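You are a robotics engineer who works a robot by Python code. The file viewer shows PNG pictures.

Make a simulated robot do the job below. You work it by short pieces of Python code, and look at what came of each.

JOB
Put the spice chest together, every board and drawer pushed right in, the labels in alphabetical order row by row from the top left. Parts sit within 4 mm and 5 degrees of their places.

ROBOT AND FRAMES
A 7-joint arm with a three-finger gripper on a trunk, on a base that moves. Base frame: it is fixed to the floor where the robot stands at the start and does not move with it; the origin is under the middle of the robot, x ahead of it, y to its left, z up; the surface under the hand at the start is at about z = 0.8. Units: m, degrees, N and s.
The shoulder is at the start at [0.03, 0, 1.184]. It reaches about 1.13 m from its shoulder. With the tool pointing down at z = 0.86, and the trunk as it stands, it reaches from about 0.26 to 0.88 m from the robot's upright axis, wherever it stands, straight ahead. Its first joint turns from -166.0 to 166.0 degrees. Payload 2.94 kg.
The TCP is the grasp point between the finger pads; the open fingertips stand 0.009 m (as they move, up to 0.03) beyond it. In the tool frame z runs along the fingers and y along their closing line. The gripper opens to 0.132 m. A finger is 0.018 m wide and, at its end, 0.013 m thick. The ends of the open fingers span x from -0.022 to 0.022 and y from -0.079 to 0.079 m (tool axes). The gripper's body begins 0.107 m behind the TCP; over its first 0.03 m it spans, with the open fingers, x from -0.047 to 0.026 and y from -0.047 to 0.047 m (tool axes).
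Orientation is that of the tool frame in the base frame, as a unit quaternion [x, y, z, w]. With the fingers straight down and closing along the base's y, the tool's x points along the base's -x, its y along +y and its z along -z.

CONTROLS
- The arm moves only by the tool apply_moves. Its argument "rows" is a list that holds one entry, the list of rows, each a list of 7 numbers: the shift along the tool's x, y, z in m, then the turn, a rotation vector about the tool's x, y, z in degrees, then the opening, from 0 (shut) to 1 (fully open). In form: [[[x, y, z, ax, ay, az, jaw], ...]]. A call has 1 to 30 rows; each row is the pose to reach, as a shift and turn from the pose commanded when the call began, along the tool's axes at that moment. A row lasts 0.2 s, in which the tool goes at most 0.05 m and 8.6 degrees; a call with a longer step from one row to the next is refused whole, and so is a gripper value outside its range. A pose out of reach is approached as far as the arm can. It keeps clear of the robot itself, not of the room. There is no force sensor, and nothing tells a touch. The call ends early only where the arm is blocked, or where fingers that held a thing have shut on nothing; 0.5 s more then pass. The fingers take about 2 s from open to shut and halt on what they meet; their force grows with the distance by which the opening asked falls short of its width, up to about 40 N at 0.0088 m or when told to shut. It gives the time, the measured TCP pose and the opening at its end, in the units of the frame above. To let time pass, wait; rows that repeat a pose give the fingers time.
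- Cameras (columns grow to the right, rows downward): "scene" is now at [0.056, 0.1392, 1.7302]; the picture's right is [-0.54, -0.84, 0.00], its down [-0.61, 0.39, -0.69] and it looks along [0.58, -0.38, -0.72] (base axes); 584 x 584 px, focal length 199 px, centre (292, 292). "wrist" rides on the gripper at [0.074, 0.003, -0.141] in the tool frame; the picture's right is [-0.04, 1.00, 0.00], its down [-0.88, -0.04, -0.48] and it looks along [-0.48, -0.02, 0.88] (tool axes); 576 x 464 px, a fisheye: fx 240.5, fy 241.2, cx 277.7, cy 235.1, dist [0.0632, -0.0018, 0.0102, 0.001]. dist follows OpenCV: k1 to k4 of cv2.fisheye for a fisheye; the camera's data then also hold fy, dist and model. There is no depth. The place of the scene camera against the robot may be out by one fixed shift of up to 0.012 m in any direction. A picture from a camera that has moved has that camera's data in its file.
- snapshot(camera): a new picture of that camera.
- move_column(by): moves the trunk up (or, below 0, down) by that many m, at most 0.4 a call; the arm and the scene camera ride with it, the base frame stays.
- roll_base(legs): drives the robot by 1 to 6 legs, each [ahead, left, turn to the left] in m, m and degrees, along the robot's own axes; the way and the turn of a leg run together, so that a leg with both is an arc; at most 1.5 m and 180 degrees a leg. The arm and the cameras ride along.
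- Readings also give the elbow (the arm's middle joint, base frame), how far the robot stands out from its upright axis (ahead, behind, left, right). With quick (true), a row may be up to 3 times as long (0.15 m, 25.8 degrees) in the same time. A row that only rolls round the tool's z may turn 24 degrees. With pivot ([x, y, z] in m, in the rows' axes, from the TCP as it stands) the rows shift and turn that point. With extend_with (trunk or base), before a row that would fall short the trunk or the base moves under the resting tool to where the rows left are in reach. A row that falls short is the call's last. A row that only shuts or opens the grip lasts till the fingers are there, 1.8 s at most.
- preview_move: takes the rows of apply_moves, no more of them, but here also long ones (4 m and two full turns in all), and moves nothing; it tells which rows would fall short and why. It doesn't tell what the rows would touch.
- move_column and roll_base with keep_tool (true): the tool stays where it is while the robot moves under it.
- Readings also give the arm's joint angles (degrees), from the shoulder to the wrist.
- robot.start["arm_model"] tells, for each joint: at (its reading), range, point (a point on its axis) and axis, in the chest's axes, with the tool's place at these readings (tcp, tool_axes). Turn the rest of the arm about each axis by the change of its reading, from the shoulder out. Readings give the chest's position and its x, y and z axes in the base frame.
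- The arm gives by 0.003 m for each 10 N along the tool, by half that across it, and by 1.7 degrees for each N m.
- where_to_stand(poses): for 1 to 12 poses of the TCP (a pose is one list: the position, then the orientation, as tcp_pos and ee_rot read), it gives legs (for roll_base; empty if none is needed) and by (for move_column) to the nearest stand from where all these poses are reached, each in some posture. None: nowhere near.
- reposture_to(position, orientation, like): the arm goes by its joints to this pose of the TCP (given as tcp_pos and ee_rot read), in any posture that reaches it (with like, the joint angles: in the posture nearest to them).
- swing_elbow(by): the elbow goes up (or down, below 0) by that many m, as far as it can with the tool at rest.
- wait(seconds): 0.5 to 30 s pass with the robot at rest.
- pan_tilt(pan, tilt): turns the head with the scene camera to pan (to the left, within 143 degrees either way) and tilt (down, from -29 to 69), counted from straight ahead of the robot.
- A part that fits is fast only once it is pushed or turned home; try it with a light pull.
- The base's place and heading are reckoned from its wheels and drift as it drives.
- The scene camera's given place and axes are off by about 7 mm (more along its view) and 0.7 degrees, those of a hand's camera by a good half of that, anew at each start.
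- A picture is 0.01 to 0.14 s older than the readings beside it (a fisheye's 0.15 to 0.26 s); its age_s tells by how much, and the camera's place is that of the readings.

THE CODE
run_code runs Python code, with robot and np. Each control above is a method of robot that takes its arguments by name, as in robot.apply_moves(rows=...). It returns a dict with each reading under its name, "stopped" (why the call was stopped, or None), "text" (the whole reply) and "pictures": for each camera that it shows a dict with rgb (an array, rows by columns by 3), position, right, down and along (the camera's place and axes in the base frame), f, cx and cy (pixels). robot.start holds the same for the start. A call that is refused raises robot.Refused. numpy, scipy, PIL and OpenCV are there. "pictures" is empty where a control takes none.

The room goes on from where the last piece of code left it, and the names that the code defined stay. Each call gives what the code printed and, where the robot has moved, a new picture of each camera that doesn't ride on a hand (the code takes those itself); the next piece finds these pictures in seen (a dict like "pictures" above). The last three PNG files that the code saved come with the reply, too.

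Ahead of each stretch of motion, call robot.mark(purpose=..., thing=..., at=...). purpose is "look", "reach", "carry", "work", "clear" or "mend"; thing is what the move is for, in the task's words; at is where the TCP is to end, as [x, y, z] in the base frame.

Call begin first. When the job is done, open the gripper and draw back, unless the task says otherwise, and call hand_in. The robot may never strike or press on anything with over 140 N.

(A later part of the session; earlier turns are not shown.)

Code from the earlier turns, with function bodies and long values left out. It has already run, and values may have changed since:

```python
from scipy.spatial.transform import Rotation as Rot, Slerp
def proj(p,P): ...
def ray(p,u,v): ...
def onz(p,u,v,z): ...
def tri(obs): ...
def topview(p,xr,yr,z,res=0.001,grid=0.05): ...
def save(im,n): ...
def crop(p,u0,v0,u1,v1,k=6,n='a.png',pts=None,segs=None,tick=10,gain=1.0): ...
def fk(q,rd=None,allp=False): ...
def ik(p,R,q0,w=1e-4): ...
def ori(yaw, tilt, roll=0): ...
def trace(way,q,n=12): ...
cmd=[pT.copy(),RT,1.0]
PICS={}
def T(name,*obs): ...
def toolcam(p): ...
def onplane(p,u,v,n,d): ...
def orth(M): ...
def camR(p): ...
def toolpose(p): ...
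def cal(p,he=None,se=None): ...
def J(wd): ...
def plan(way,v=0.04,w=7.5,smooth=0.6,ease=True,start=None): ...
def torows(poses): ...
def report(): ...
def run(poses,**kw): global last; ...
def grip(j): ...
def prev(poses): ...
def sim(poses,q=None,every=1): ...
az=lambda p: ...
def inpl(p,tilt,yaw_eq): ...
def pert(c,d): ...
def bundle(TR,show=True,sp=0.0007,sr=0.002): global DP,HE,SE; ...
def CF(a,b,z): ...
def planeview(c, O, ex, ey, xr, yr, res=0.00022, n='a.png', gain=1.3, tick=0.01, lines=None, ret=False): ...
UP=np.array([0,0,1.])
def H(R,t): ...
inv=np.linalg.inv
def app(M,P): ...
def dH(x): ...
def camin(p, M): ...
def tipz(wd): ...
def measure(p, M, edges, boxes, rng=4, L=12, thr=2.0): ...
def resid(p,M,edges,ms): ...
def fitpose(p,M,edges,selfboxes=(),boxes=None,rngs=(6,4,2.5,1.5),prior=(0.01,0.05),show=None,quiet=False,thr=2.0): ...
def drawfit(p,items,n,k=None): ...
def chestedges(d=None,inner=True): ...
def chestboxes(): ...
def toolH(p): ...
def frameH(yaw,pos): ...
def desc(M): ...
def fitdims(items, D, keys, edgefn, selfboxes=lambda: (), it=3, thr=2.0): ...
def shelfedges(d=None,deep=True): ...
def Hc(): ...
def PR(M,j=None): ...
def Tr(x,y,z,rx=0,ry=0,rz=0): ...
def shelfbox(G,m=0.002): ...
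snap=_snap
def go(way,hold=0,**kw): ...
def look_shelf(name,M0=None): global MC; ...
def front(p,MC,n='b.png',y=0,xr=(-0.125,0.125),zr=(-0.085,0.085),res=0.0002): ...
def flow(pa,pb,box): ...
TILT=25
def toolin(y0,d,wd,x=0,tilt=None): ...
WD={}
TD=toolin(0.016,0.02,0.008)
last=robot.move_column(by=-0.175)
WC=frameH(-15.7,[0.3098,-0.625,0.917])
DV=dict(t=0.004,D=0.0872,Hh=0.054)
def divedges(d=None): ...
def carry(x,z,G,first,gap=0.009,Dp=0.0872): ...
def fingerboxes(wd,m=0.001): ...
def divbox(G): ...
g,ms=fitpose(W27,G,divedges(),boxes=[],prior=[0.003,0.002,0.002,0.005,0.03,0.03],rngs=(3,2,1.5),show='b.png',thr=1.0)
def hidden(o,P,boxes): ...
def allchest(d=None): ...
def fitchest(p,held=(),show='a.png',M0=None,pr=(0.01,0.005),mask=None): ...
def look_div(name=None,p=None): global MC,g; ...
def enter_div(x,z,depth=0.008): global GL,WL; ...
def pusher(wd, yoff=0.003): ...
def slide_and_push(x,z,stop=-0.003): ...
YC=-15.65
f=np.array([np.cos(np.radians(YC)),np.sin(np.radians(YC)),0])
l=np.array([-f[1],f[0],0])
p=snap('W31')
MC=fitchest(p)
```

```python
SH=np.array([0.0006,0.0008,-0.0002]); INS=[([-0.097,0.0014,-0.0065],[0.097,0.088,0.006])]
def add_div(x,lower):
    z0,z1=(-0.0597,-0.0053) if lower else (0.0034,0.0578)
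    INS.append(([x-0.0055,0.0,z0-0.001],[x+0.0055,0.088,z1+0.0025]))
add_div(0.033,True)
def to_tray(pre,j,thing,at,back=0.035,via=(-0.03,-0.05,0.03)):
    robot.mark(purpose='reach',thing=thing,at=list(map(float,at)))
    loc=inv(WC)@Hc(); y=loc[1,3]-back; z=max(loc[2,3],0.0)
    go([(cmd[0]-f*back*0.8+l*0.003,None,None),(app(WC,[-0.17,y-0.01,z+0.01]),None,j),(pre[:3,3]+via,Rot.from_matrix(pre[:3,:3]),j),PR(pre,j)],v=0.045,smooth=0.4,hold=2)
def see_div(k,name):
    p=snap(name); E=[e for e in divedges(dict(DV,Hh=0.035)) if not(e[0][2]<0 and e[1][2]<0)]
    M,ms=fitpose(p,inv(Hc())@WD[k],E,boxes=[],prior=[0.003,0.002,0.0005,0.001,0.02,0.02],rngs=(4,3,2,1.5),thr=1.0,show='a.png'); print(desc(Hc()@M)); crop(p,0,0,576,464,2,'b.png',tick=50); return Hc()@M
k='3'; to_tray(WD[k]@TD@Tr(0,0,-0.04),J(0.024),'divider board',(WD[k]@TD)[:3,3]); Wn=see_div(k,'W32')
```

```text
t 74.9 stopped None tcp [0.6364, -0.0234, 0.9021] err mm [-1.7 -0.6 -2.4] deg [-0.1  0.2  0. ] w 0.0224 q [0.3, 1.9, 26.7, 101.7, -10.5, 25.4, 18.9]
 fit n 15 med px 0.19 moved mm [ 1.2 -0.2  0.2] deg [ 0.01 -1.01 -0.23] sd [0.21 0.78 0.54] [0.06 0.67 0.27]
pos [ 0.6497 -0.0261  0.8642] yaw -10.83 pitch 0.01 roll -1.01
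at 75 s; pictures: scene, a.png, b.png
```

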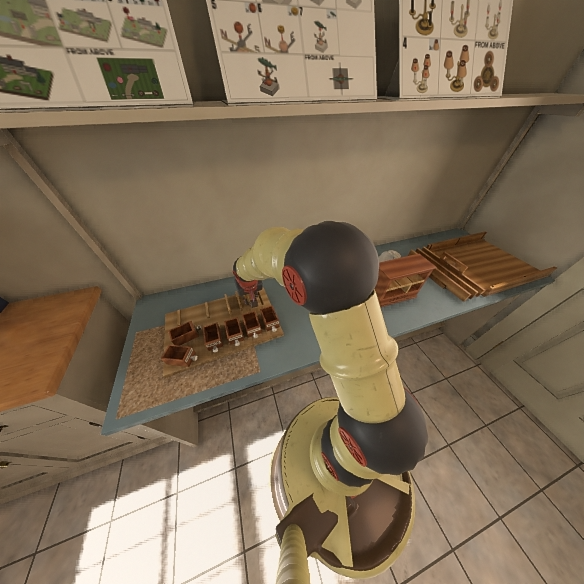

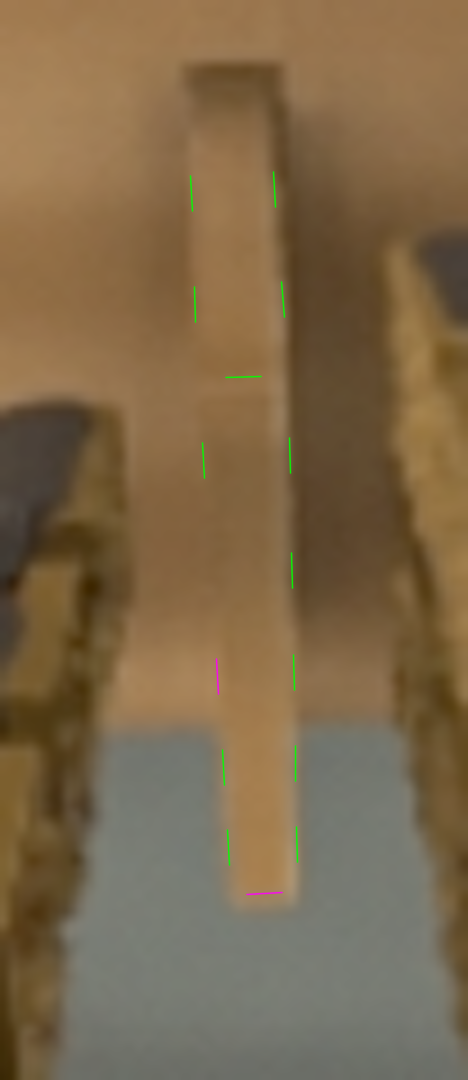

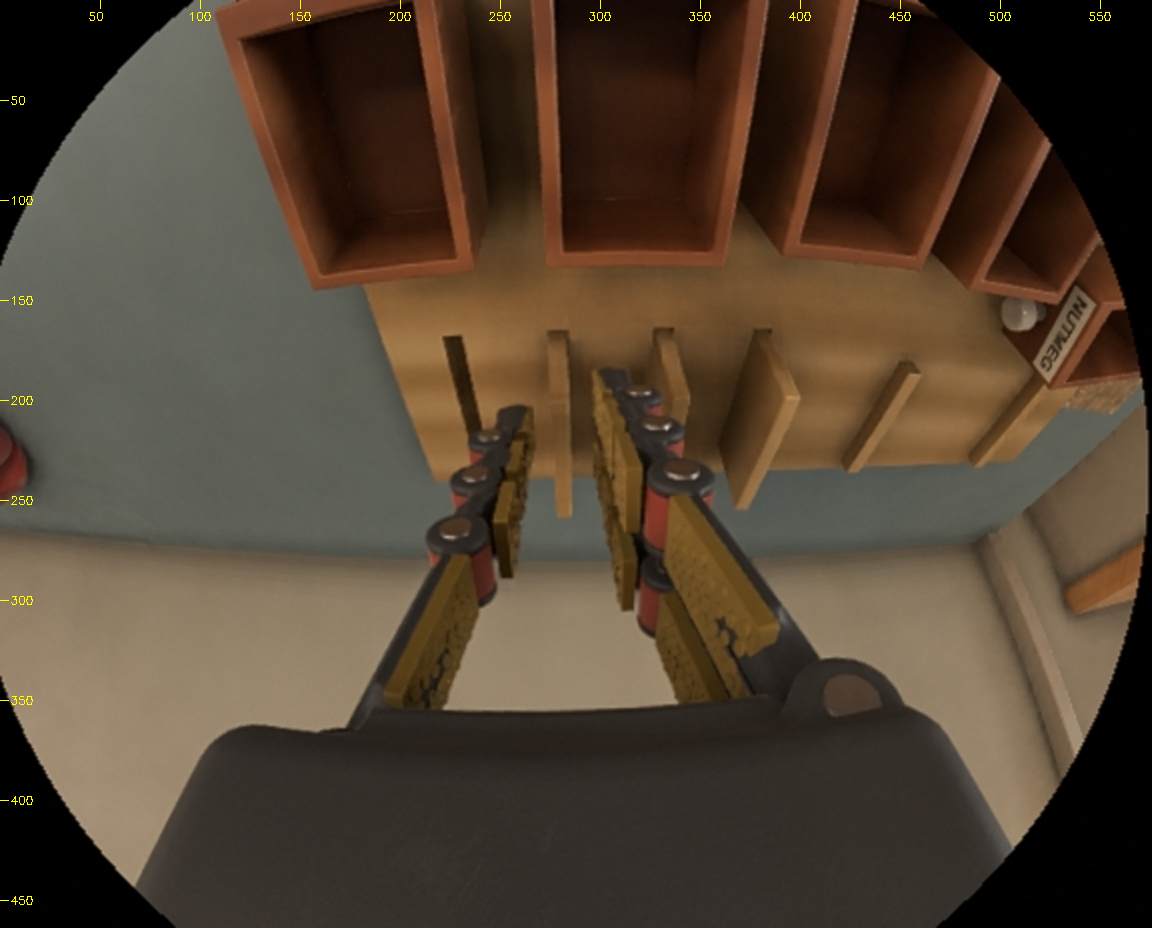

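```python
def pick_div(Wn,x,z,name,dz=0.0008):
    e=Rot.from_matrix(Wn[:3,:3]).as_euler('ZXY',degrees=True); Wg=frameH((e[0]+90-10.7)/2,Wn[:3,3]+UP*dz)@Tr(-0.0003,0,0)
    go([PR(Wg@TD)],v=0.02); grip(0.0)
    assert 0.006<last['width']<0.0095
    robot.mark(purpose='carry',thing='divider board',at=(WC@Tr(x,-0.04,z)@TD)[:3,3].tolist())
    carry(x,z,inv(TD),[(cmd[0]+UP*0.04,None,None),(cmd[0]+[-0.012,-0.06,0.075],None,None)],gap=0.008)
    return look_div(name)
p=pick_div(Wn,-0.0333,-0.0043,'W33'); front(p,MC,xr=(-0.063,-0.003),zr=(-0.035,0.015),res=0.00006); crop(p,0,0,576,464,2,'c.png',tick=50)
```

```text
t 76.0 stopped None tcp [0.6533, -0.0267, 0.8683] err mm [-1.1  0.  -0.9] deg [-0.1   0.2   0.17] w 0.0224 q [0.8, 5.6, 28.4, 99.8, -11.6, 22.0, 19.7]
t 77.2 stopped None tcp [0.6544, -0.0269, 0.8685] err mm [ 0.  -0.2 -0.7] deg [0.04 0.16 0.07] w 0.0081 q [0.8, 5.7, 28.3, 99.8, -11.2, 22.0, 19.4]
t 82.4 stopped None tcp [0.2291, -0.5676, 0.9182] err mm [-2.6  0.9  1.3] deg [-0.    0.04 -0.2 ] w 0.0081 q [80.5, 5.6, 28.1, 91.8, 31.2, 47.5, -84.7]
 fit n 20 med px 0.14 moved mm [ 0.2 -0.2  0.2] deg [ 0.28 -0.17 -0.3 ] sd [0.16 0.63 0.58] [0.26 0.29 0.2 ]
 fit n 64 med px 0.16 moved mm [-0.9  0.3 -1.2] deg [ 0.6  -0.01  0.05] sd [0.15 0.22 0.1 ] [0.21 0.06 0.11]
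chest/cmd pos [ 0.3103 -0.6242  0.9158] yaw -15.65 pitch 0.60 roll -0.01
front top pos [-0.0323 -0.0957 -0.0018] yaw 89.66 pitch -0.32 roll -0.17
far top pos [-0.0318 -0.0084 -0.0023] yaw 89.66 pitch -0.32 roll -0.17
far bottom pos [-0.0316 -0.0087 -0.0567] yaw 89.66 pitch -0.32 roll -0.17
at 82 s; pictures: scene, a.png, b.png, c.png
```

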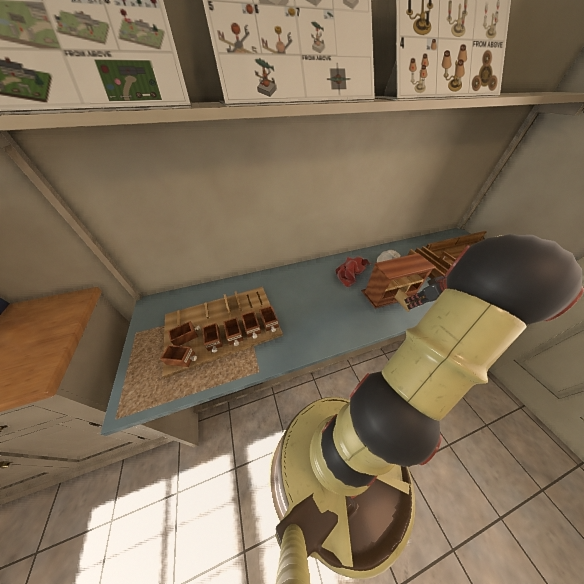

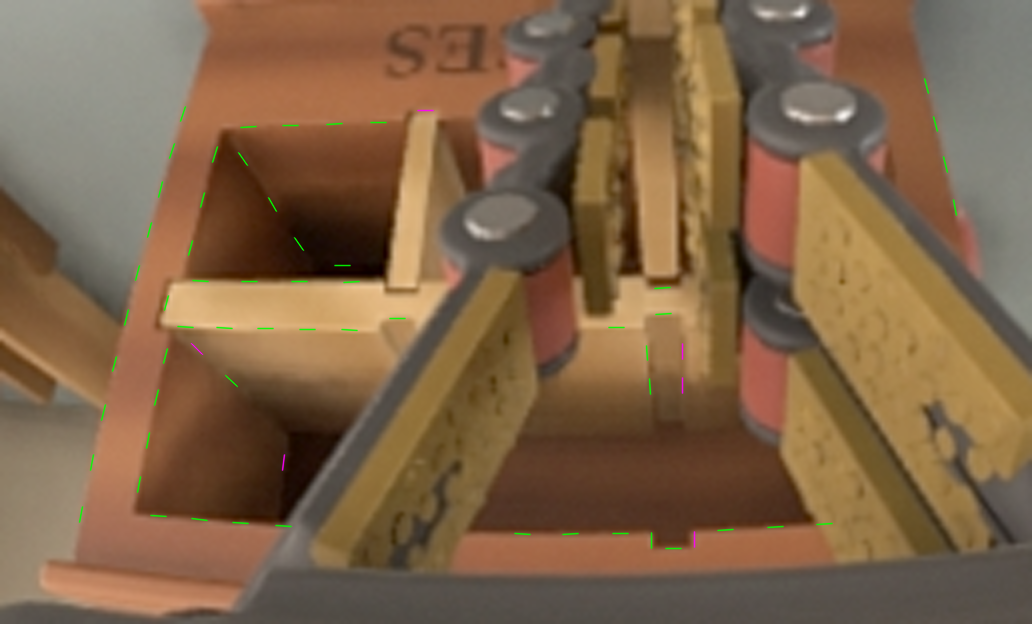

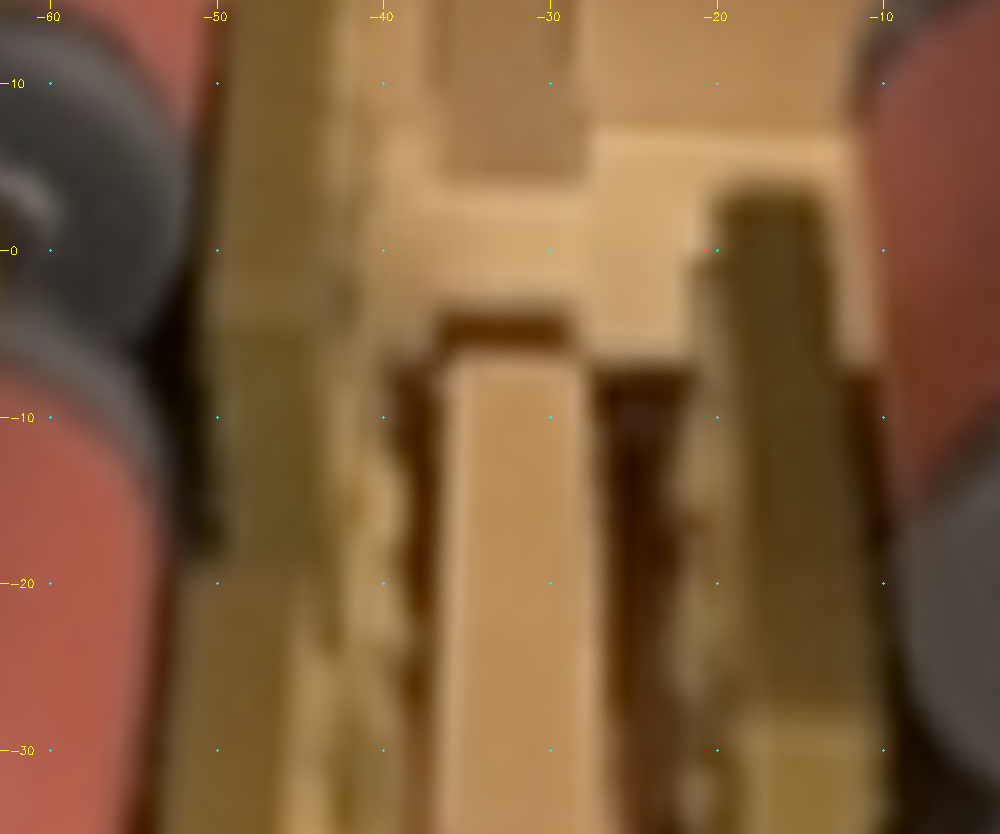

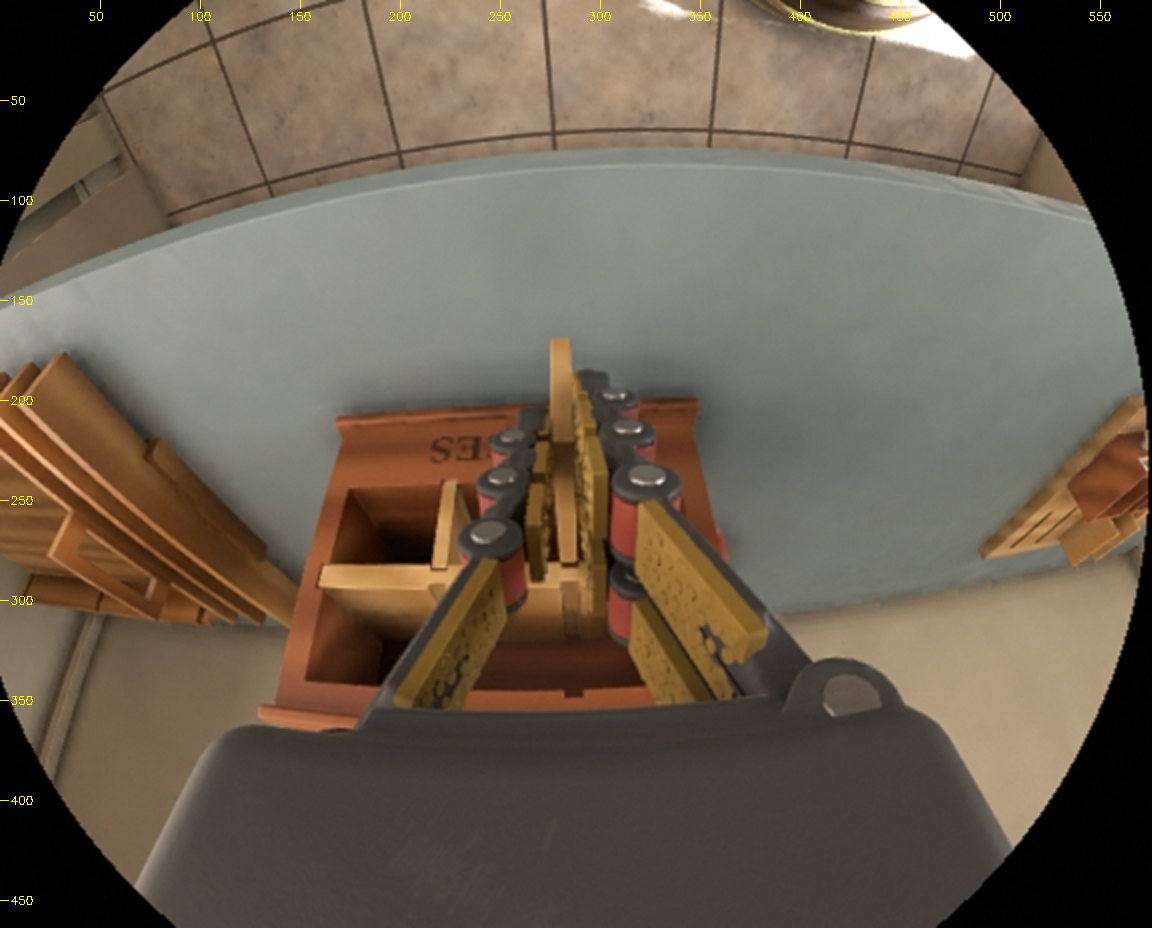

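```python
def slide_and_push(x,z,stop=0.0045):
    robot.mark(purpose='work',thing='divider board',at=(WL@Tr(x,0,z-0.026)@inv(pusher(0.018)))[:3,3].tolist())
    go([(cmd[0]+f*0.043,None,None)],v=0.015)
    grip(J(0.018))
    WP=frameH(YC,WL[:3,3]); P=lambda y,dx=0,dz=0:PR(WP@Tr(x+dx+0.0008,y,z-0.026+dz)@inv(pusher(0.018)))
    a=plan([(cmd[0]-f*0.043-UP*0.008,None,None),P(-0.046),P(-0.04)],v=0.02,smooth=0.15)
    b=plan([P(-0.004)],v=0.012,start=a[-1],ease=False); c=plan([P(stop)],v=0.004,start=b[-1],ease=False)
    run(a+b+c+[c[-1]]*2)
def finish_div(x,z,lower,n):
    global MC,p
    enter_div(x,z,0.006); p=look_div(n+'a')
    far=(inv(MC)@g@Tr(0,DV['D'],0))[:3,3]
    if far[1]>0.0045:
        slide_and_push(x,z-0.0006); add_div(x,lower)
        p=snap(n+'b'); MC=fitchest(p); print('pusher',desc(inv(MC)@pusher(0.018))); front(p,MC)
    else: print('NOT IN'); front(p,MC,xr=(x-0.03,x+0.03),zr=(z-0.03,z+0.02),res=0.00006)
finish_div(-0.0326,-0.0044,True,'W34')
```

```text
t 84.3 stopped None tcp [0.2452, -0.5728, 0.9159] err mm [-0.4 -0.8  1.8] deg [-0.34  0.2  -0.01] w 0.0081 q [79.2, 6.5, 28.2, 90.8, 31.6, 47.0, -84.3]
 fit n 21 med px 0.16 moved mm [ 0.3  0.8 -0.7] deg [-0.07  0.16 -0.14] sd [0.16 0.71 0.63] [0.21 0.31 0.19]
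 fit n 66 med px 0.14 moved mm [-0.8 -0.2 -1.6] deg [0.78 0.2  0.02] sd [0.14 0.19 0.09] [0.19 0.07 0.11]
chest/cmd pos [ 0.3098 -0.6242  0.9154] yaw -15.68 pitch 0.78 roll 0.20
front top pos [-0.0325 -0.0798 -0.0054] yaw 90.18 pitch -0.53 roll 0.13
far top pos [-0.0328  0.0075 -0.0062] yaw 90.18 pitch -0.53 roll 0.13
far bottom pos [-0.0329  0.007  -0.0606] yaw 90.18 pitch -0.53 roll 0.13
t 85.5 stopped None tcp [0.2851, -0.5829, 0.9159] err mm [-1.9  0.7  1.8] deg [-0.34  0.2  -0.01] w 0.0081 q [75.3, 9.3, 27.3, 87.9, 30.6, 46.1, -79.7]
t 86.2 stopped None tcp [0.287, -0.5833, 0.9156] err mm [-0.   0.3  1.5] deg [-0.35  0.09 -0.  ] w 0.0178 q [75.3, 9.3, 27.3, 87.9, 30.8, 46.2, -79.8]
t 89.1 stopped None tcp [0.2853, -0.5987, 0.9022] err mm [-4.1 -0.9  1.3] deg [ 0.24  0.37 -0.08] w 0.0176 q [75.3, 11.9, 27.3, 85.5, 30.0, 46.2, -78.9]
 fit n 70 med px 0.12 moved mm [-0.3  2.6 -2. ] deg [ 0.89 -0.11  0.58] sd [0.2  0.1  0.09] [0.13 0.08 0.15]
chest/cmd pos [ 0.3124 -0.6254  0.915 ] yaw -15.12 pitch 0.89 roll -0.11
pusher pos [-0.0324  0.002  -0.0302] yaw 89.47 pitch -0.89 roll 0.10
at 89 s; pictures: scene, a.png, b.png
```

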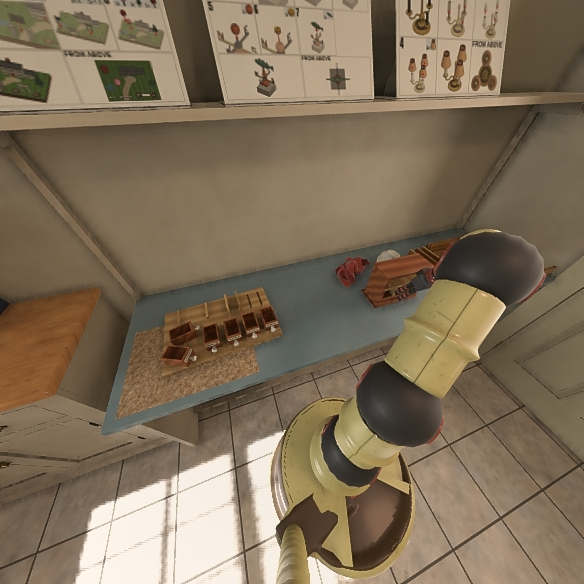

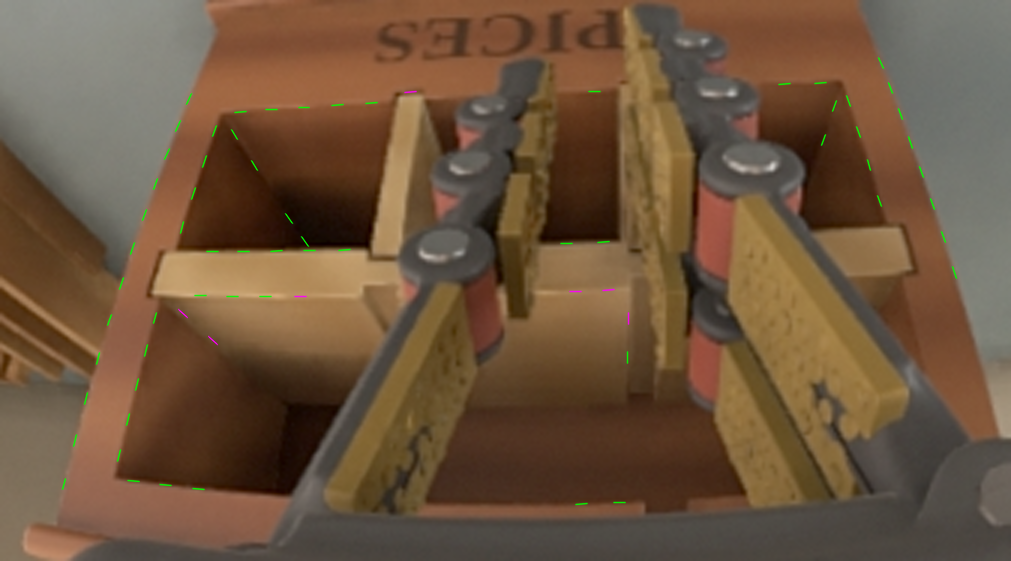

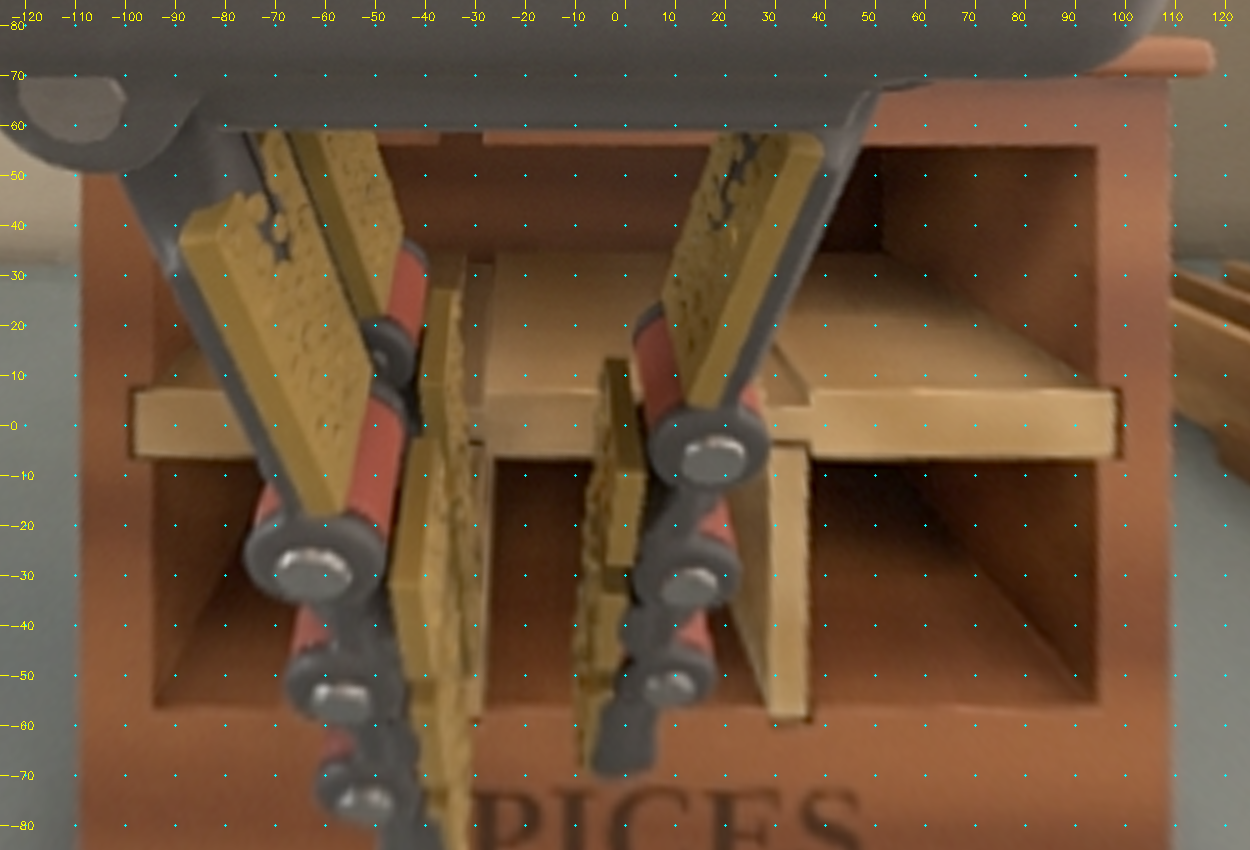

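```python
WC=frameH(-15.65,[0.3099,-0.6243,0.9159])
k='2'; to_tray(WD[k]@Tr(0.0007,0,0.0008)@TD@Tr(0,0,-0.04),J(0.024),'divider board',(WD[k]@TD)[:3,3]); Wn=see_div(k,'W35')
d=(inv(WD[k])@Wn)[:3,3]; print(d)
assert np.linalg.norm(d)<0.003
p=pick_div(Wn,0.033,0.0595,'W36'); front(p,MC,xr=(0.003,0.063),zr=(0.03,0.08),res=0.00006); crop(p,0,0,576,464,2,'c.png',tick=50)
```

```text
t 94.3 stopped None tcp [0.6443, 0.0243, 0.9034] err mm [-2.7 -0.8 -1.9] deg [-0.24  0.19  0.03] w 0.0241 q [-5.2, 2.7, 26.8, 100.3, -15.4, 26.8, 28.1]
 fit n 16 med px 0.24 moved mm [0.3 4.1 0.4] deg [ 0.01 -0.37 -0.28] sd [0.23 0.89 0.71] [0.06 0.75 0.29]
pos [0.6631 0.0226 0.8644] yaw -10.83 pitch 0.01 roll -0.37
[0.0003 0.0041 0.0004]
Traceback (most recent call last):
  File "code58", line 5, in <module>
    assert np.linalg.norm(d)<0.003
           ^^^^^^^^^^^^^^^^^^^^^^^
AssertionError
at 94 s; pictures: scene, a.png, b.png
```

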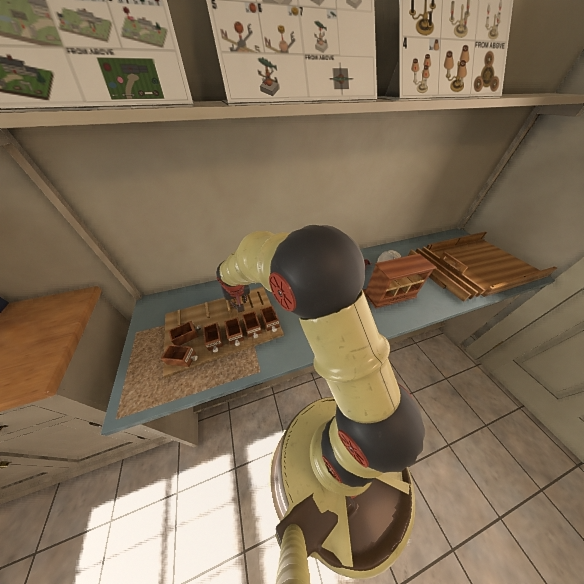

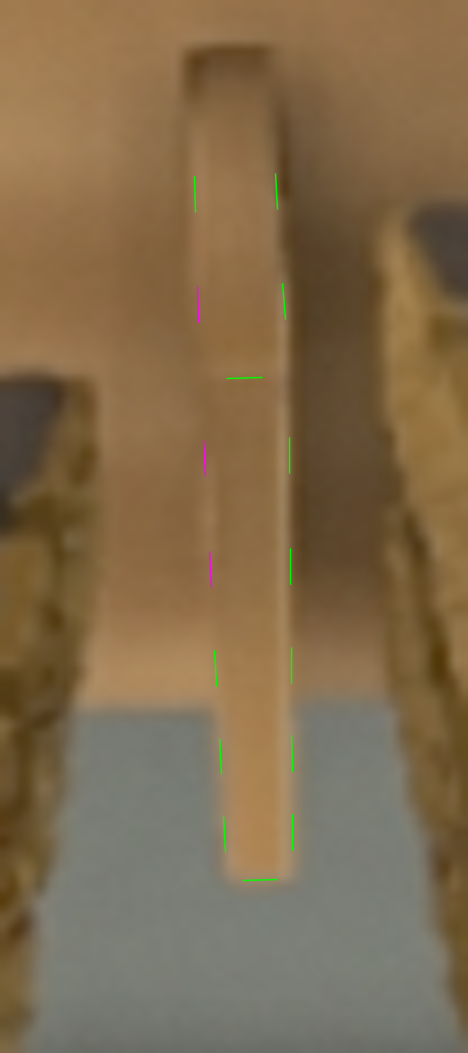

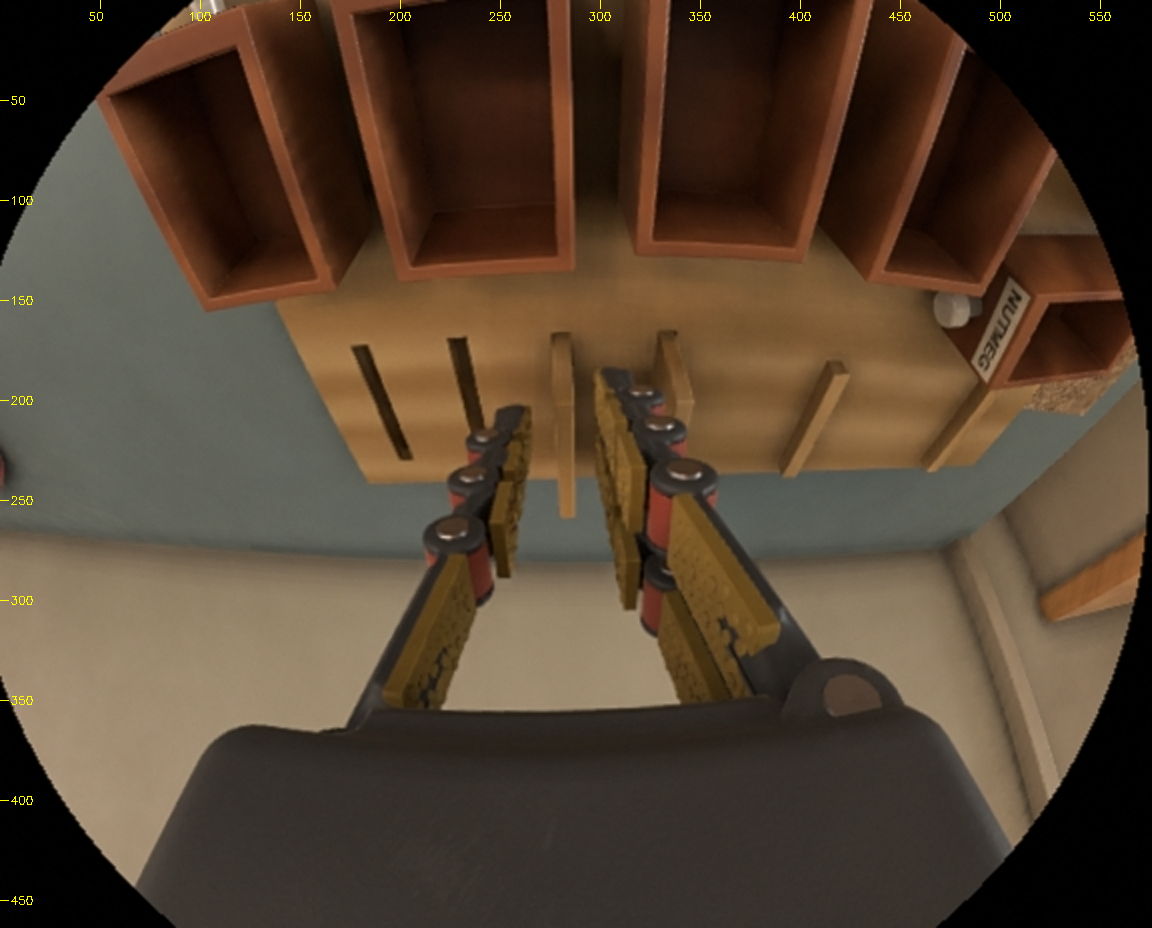

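```python
Wn=Wn@Tr(0,-0.0024,-0.0002)
p=pick_div(Wn,0.033,0.0595,'W36'); front(p,MC,xr=(0.003,0.063),zr=(0.03,0.08),res=0.00006); crop(p,0,0,576,464,2,'c.png',tick=50)
```

```text
t 95.8 stopped None tcp [0.6631, 0.0219, 0.8674] err mm [-2.3 -0.5 -1.9] deg [-0.35  0.2   0.22] w 0.0241 q [-4.7, 6.9, 28.4, 97.8, -16.9, 23.6, 29.3]
t 96.9 stopped None tcp [0.6652, 0.0224, 0.8669] err mm [-0.2 -0.  -2.4] deg [-0.38  0.31 -0.14] w 0.0079 q [-4.8, 6.9, 28.4, 97.6, -17.3, 23.9, 30.2]
t 102.6 stopped None tcp [0.2128, -0.6322, 0.9817] err mm [-1.  -0.5  2.1] deg [-0.03  0.05 -0.14] w 0.0079 q [83.0, 13.5, 19.7, 82.0, 27.4, 57.7, -80.7]
 fit n 20 med px 0.1 moved mm [ 0.6 -1.4  0.4] deg [0.2  0.65 0.13] sd [0.18 0.64 0.59] [0.23 0.32 0.2 ]
 fit n 56 med px 0.11 moved mm [-0.2 -0.5  0.5] deg [ 0.57 -0.1   0.14] sd [0.15 0.18 0.17] [0.17 0.08 0.16]
chest/cmd pos [ 0.3095 -0.624   0.9164] yaw -15.51 pitch 0.57 roll -0.10
front top pos [ 0.0337 -0.0957  0.0604] yaw 89.98 pitch -0.37 roll 0.76
far top pos [ 0.0337 -0.0084  0.0598] yaw 89.98 pitch -0.37 roll 0.76
far bottom pos [ 0.033  -0.0087  0.0054] yaw 89.98 pitch -0.37 roll 0.76
at 103 s; pictures: scene, a.png, b.png, c.png
```

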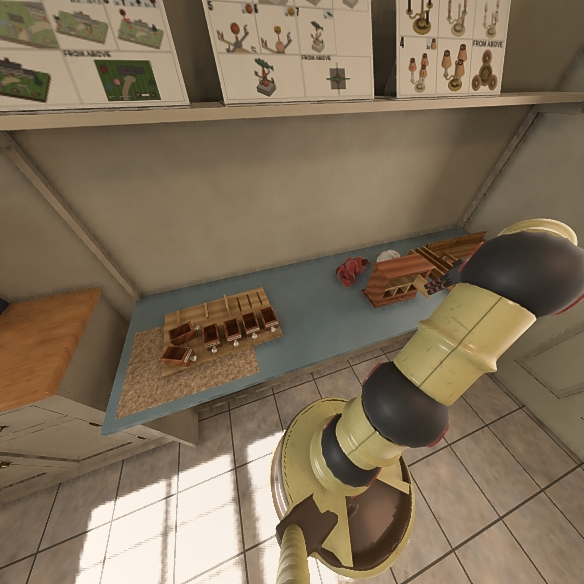

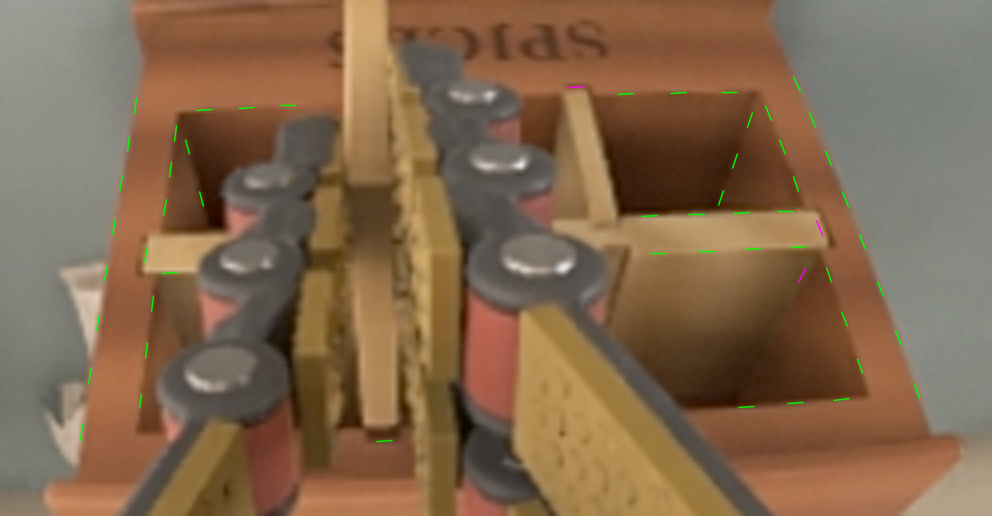

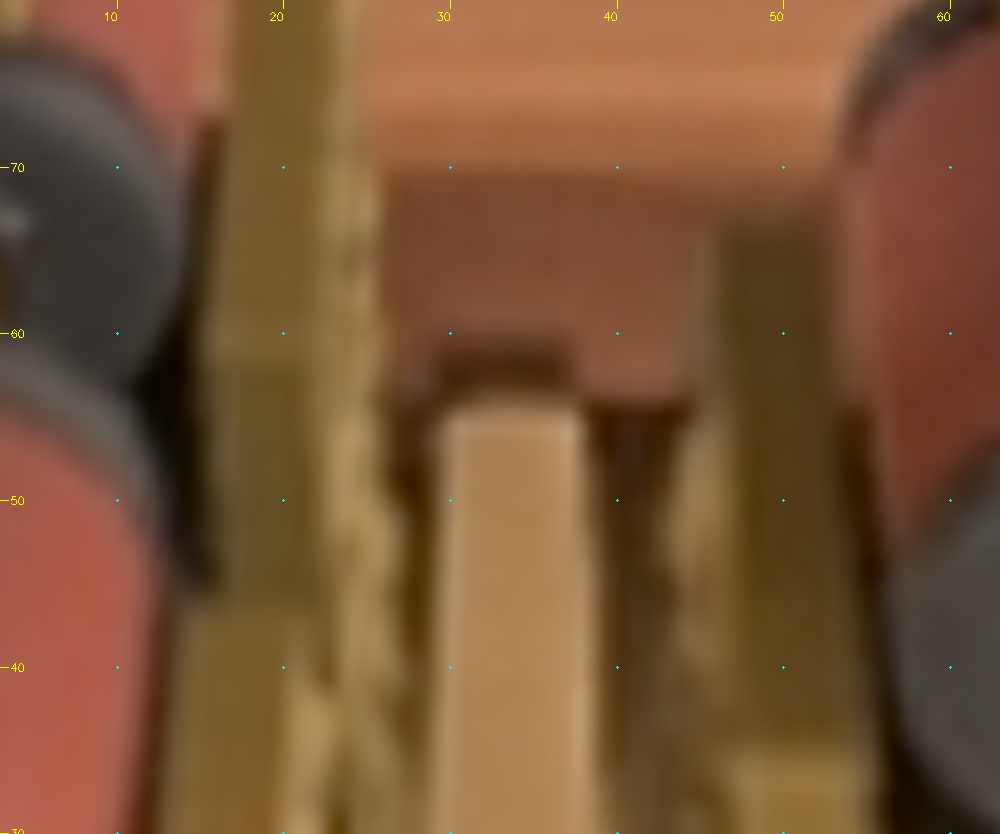

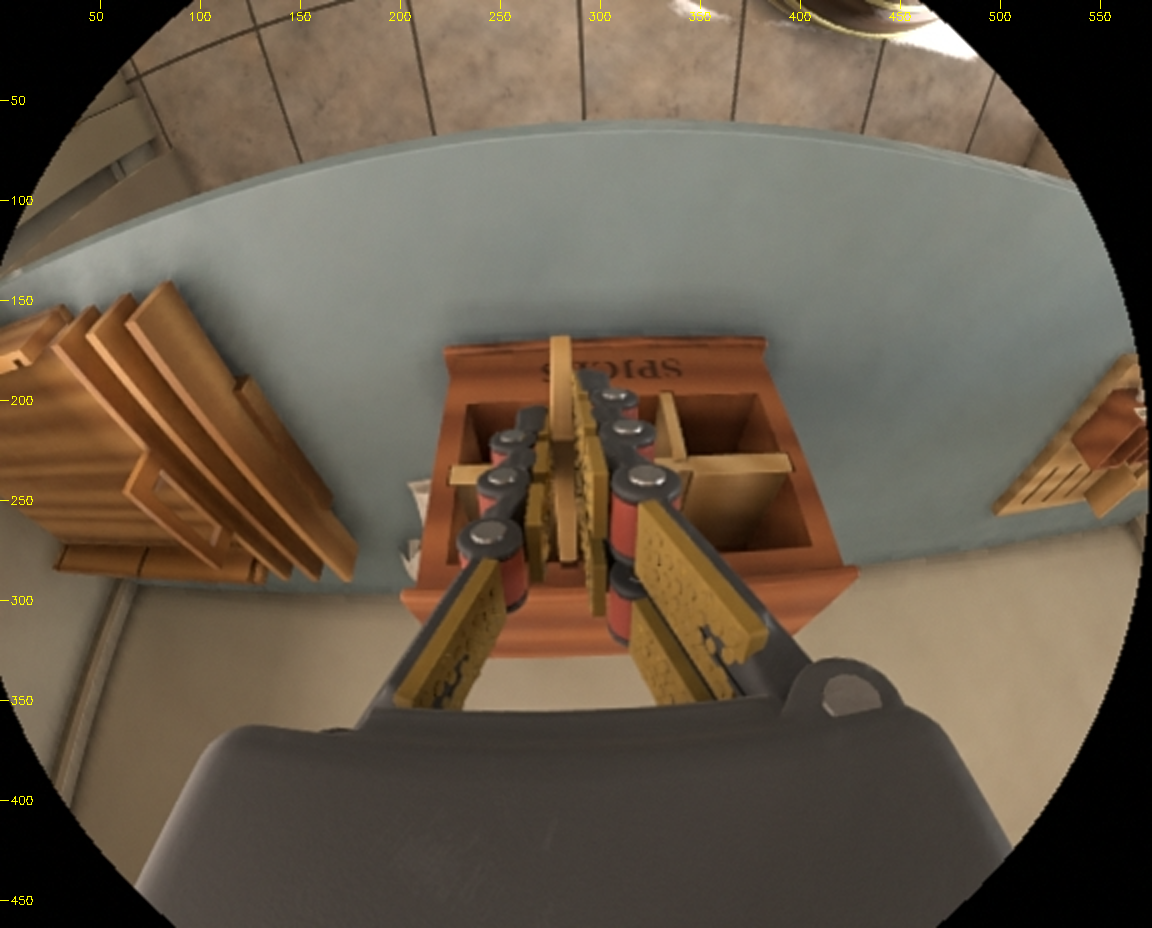

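```python
def slide_and_push(x,z,stop=0.0042):
    robot.mark(purpose='work',thing='divider board',at=(WL@Tr(x,0,z-0.026)@inv(pusher(0.018)))[:3,3].tolist())
    go([(cmd[0]+f*0.0395,None,None)],v=0.015)
    grip(J(0.018))
    WP=frameH(YC,WL[:3,3]); P=lambda y,dx=0,dz=0:PR(WP@Tr(x+dx+0.0008,y,z-0.028+dz)@inv(pusher(0.018)))
    a=plan([(cmd[0]-f*0.044-UP*0.008,None,None),P(-0.050),P(-0.044)],v=0.02,smooth=0.15)
    b=plan([P(-0.004)],v=0.012,start=a[-1],ease=False); c=plan([P(stop)],v=0.004,start=b[-1],ease=False)
    run(a+b+c+[c[-1]]*2)
g=g@Tr(0,0,0,ry=-0.2)
finish_div(0.0331,0.0588,False,'W37')
```

```text
t 104.5 stopped None tcp [0.2244, -0.6328, 0.9808] err mm [-3.5  2.1  3.1] deg [0.15 0.09 0.23] w 0.0079 q [81.9, 13.9, 19.8, 81.6, 27.5, 56.7, -80.2]
 fit n 21 med px 0.08 moved mm [ 0.5 -1.4  0.4] deg [0.15 0.4  0.01] sd [0.18 0.63 0.58] [0.22 0.32 0.2 ]
 fit n 63 med px 0.13 moved mm [2.1 4.9 1.5] deg [-0.08 -0.08  0.03] sd [0.12 0.16 0.15] [0.12 0.07 0.1 ]
chest/cmd pos [ 0.314  -0.6276  0.9174] yaw -15.62 pitch -0.08 roll -0.08
front top pos [ 0.0307 -0.0872  0.0563] yaw 89.99 pitch 0.60 roll -0.08
far top pos [0.0308 0.0001 0.0572] yaw 89.99 pitch 0.60 roll -0.08
far bottom pos [0.0308 0.0006 0.0028] yaw 89.99 pitch 0.60 roll -0.08
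NOT IN
at 105 s; pictures: scene, a.png, b.png
```

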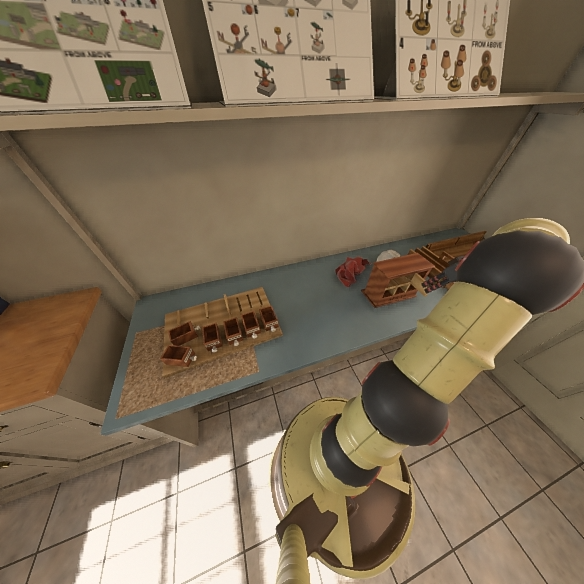

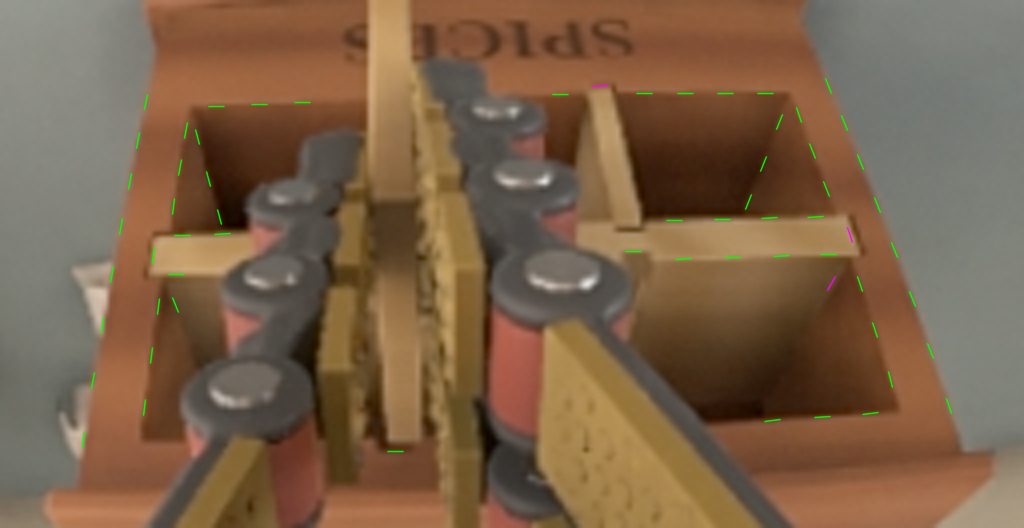

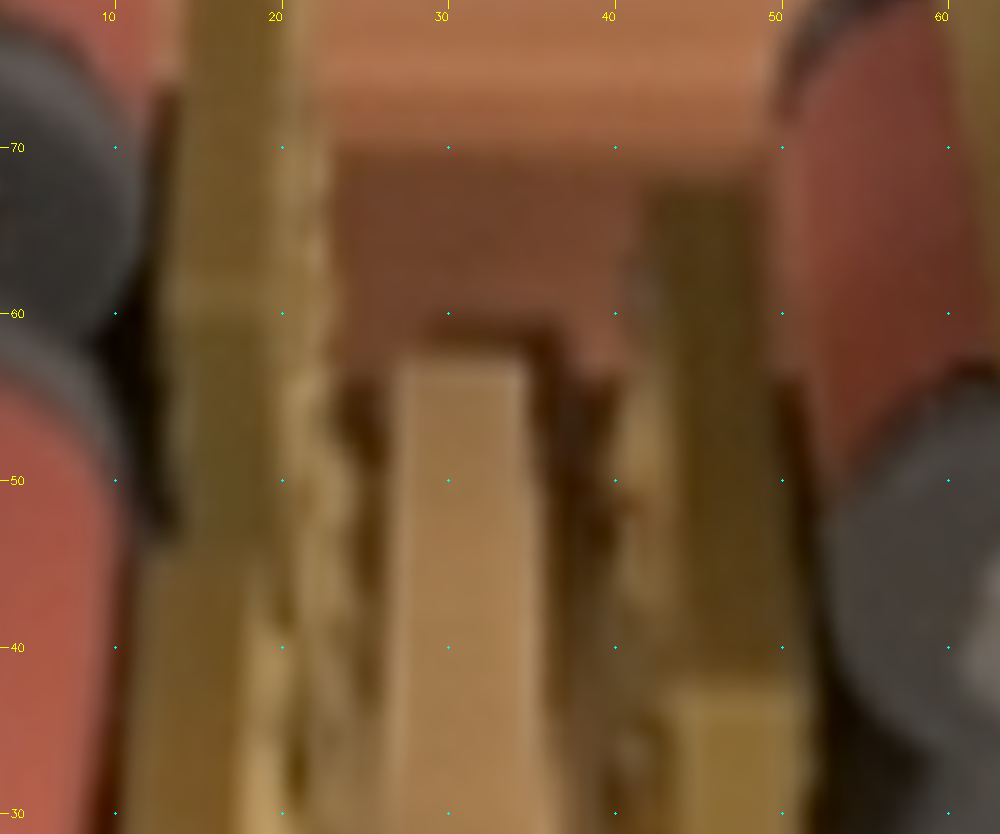

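```python
robot.mark(purpose='mend',thing='divider board',at=(cmd[0]-f*0.009).tolist())
go([(cmd[0]-f*0.009+UP*0.001,None,None)],v=0.006,hold=2)
p=look_div('W38'); front(p,MC,xr=(0.003,0.063),zr=(0.03,0.08),res=0.00006)
```

```text
t 105.8 stopped None tcp [0.2172, -0.6307, 0.9795] err mm [-2.   1.7  0.8] deg [ 0.1   0.21 -0.02] w 0.0079 q [82.6, 13.2, 20.0, 82.2, 27.6, 56.7, -80.8]
 fit n 19 med px 0.12 moved mm [ 0.3 -1.3  0.3] deg [ 0.2   0.07 -0.15] sd [0.21 0.63 0.58] [0.23 0.37 0.21]
 fit n 61 med px 0.12 moved mm [2.  0.9 0.5] deg [ 0.49 -0.1   0.1 ] sd [0.13 0.16 0.16] [0.17 0.08 0.12]
chest/cmd pos [ 0.3102 -0.6264  0.9164] yaw -15.55 pitch 0.49 roll -0.10
front top pos [ 0.0306 -0.0915  0.0591] yaw 89.77 pitch 0.08 roll -0.39
far top pos [ 0.031  -0.0042  0.0592] yaw 89.77 pitch 0.08 roll -0.39
far bottom pos [ 0.0313 -0.0042  0.0048] yaw 89.77 pitch 0.08 roll -0.39
at 106 s; pictures: scene, a.png, b.png
```

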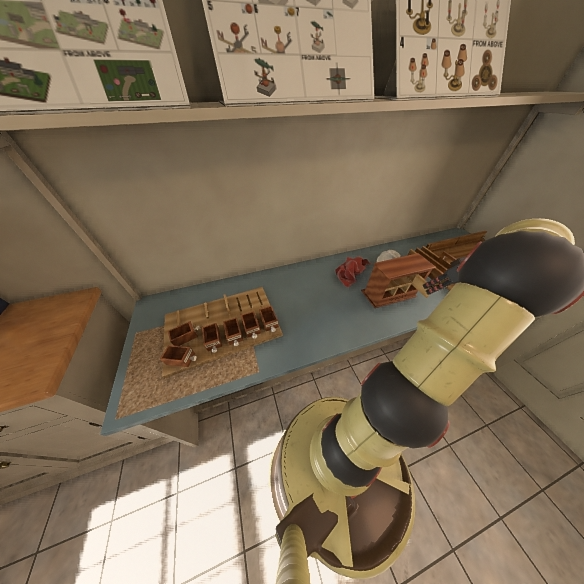

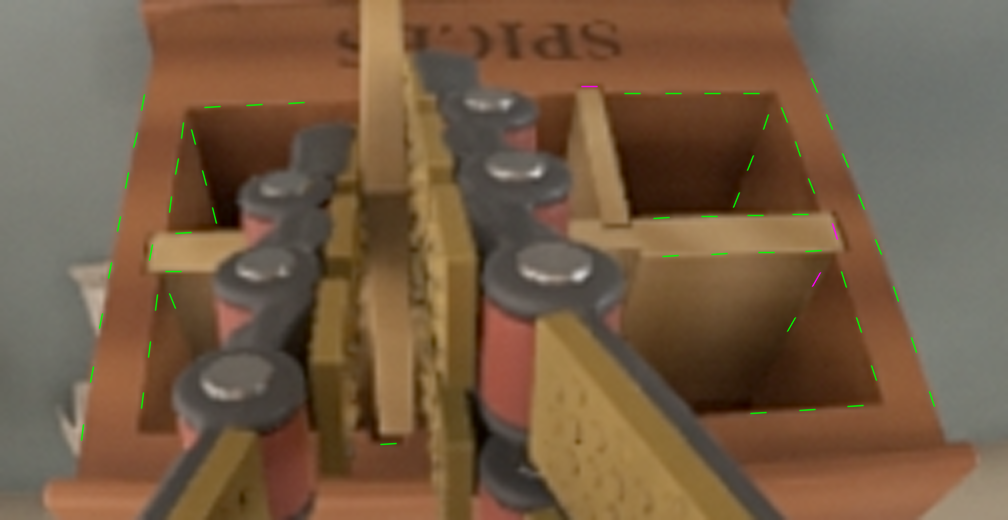

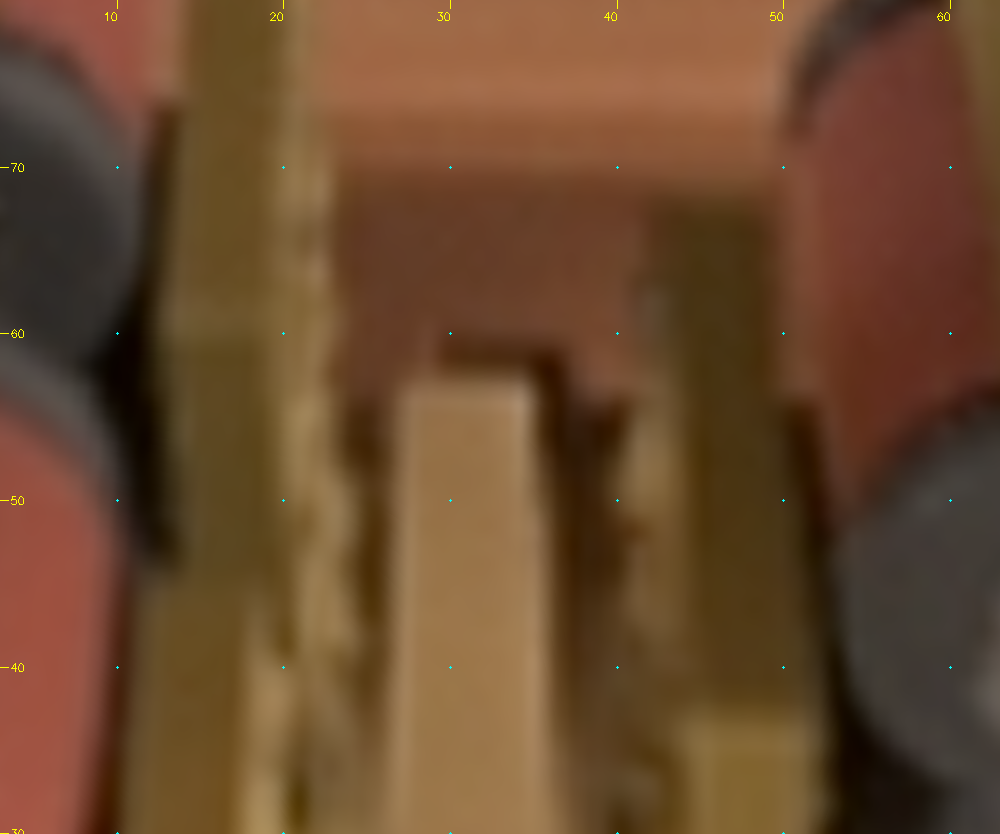

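```python
def nudge(d,hold=2,v=0.003): go([(cmd[0]-l*d[0]+f*d[1]+UP*d[2],None,None)],v=v,hold=hold)
farp=lambda:(inv(MC)@g@Tr(0,DV['D'],0))[:3,3]
nudge(np.array([0.0330,-0.0025,0.0593])-farp())
p=look_div('W39'); front(p,MC,xr=(0.003,0.063),zr=(0.03,0.08),res=0.00006)
```

```text
t 106.5 stopped None tcp [0.2182, -0.6342, 0.981] err mm [-2.1  0.7  2.2] deg [ 0.1   0.21 -0.02] w 0.0079 q [82.5, 13.6, 19.8, 81.7, 27.6, 56.9, -80.6]
 fit n 21 med px 0.09 moved mm [ 0.4 -1.3  0.2] deg [ 0.14  0.25 -0.04] sd [0.18 0.62 0.57] [0.21 0.33 0.2 ]
 fit n 59 med px 0.09 moved mm [1.5 0.6 0.5] deg [ 0.59 -0.14  0.1 ] sd [0.13 0.16 0.18] [0.17 0.09 0.13]
chest/cmd pos [ 0.31   -0.6259  0.9164] yaw -15.55 pitch 0.59 roll -0.14
front top pos [ 0.0333 -0.0893  0.0592] yaw 89.88 pitch -0.08 roll -0.16
far top pos [ 0.0335 -0.002   0.0591] yaw 89.88 pitch -0.08 roll -0.16
far bottom pos [ 0.0337 -0.0021  0.0047] yaw 89.88 pitch -0.08 roll -0.16
at 107 s; pictures: scene, a.png, b.png
```

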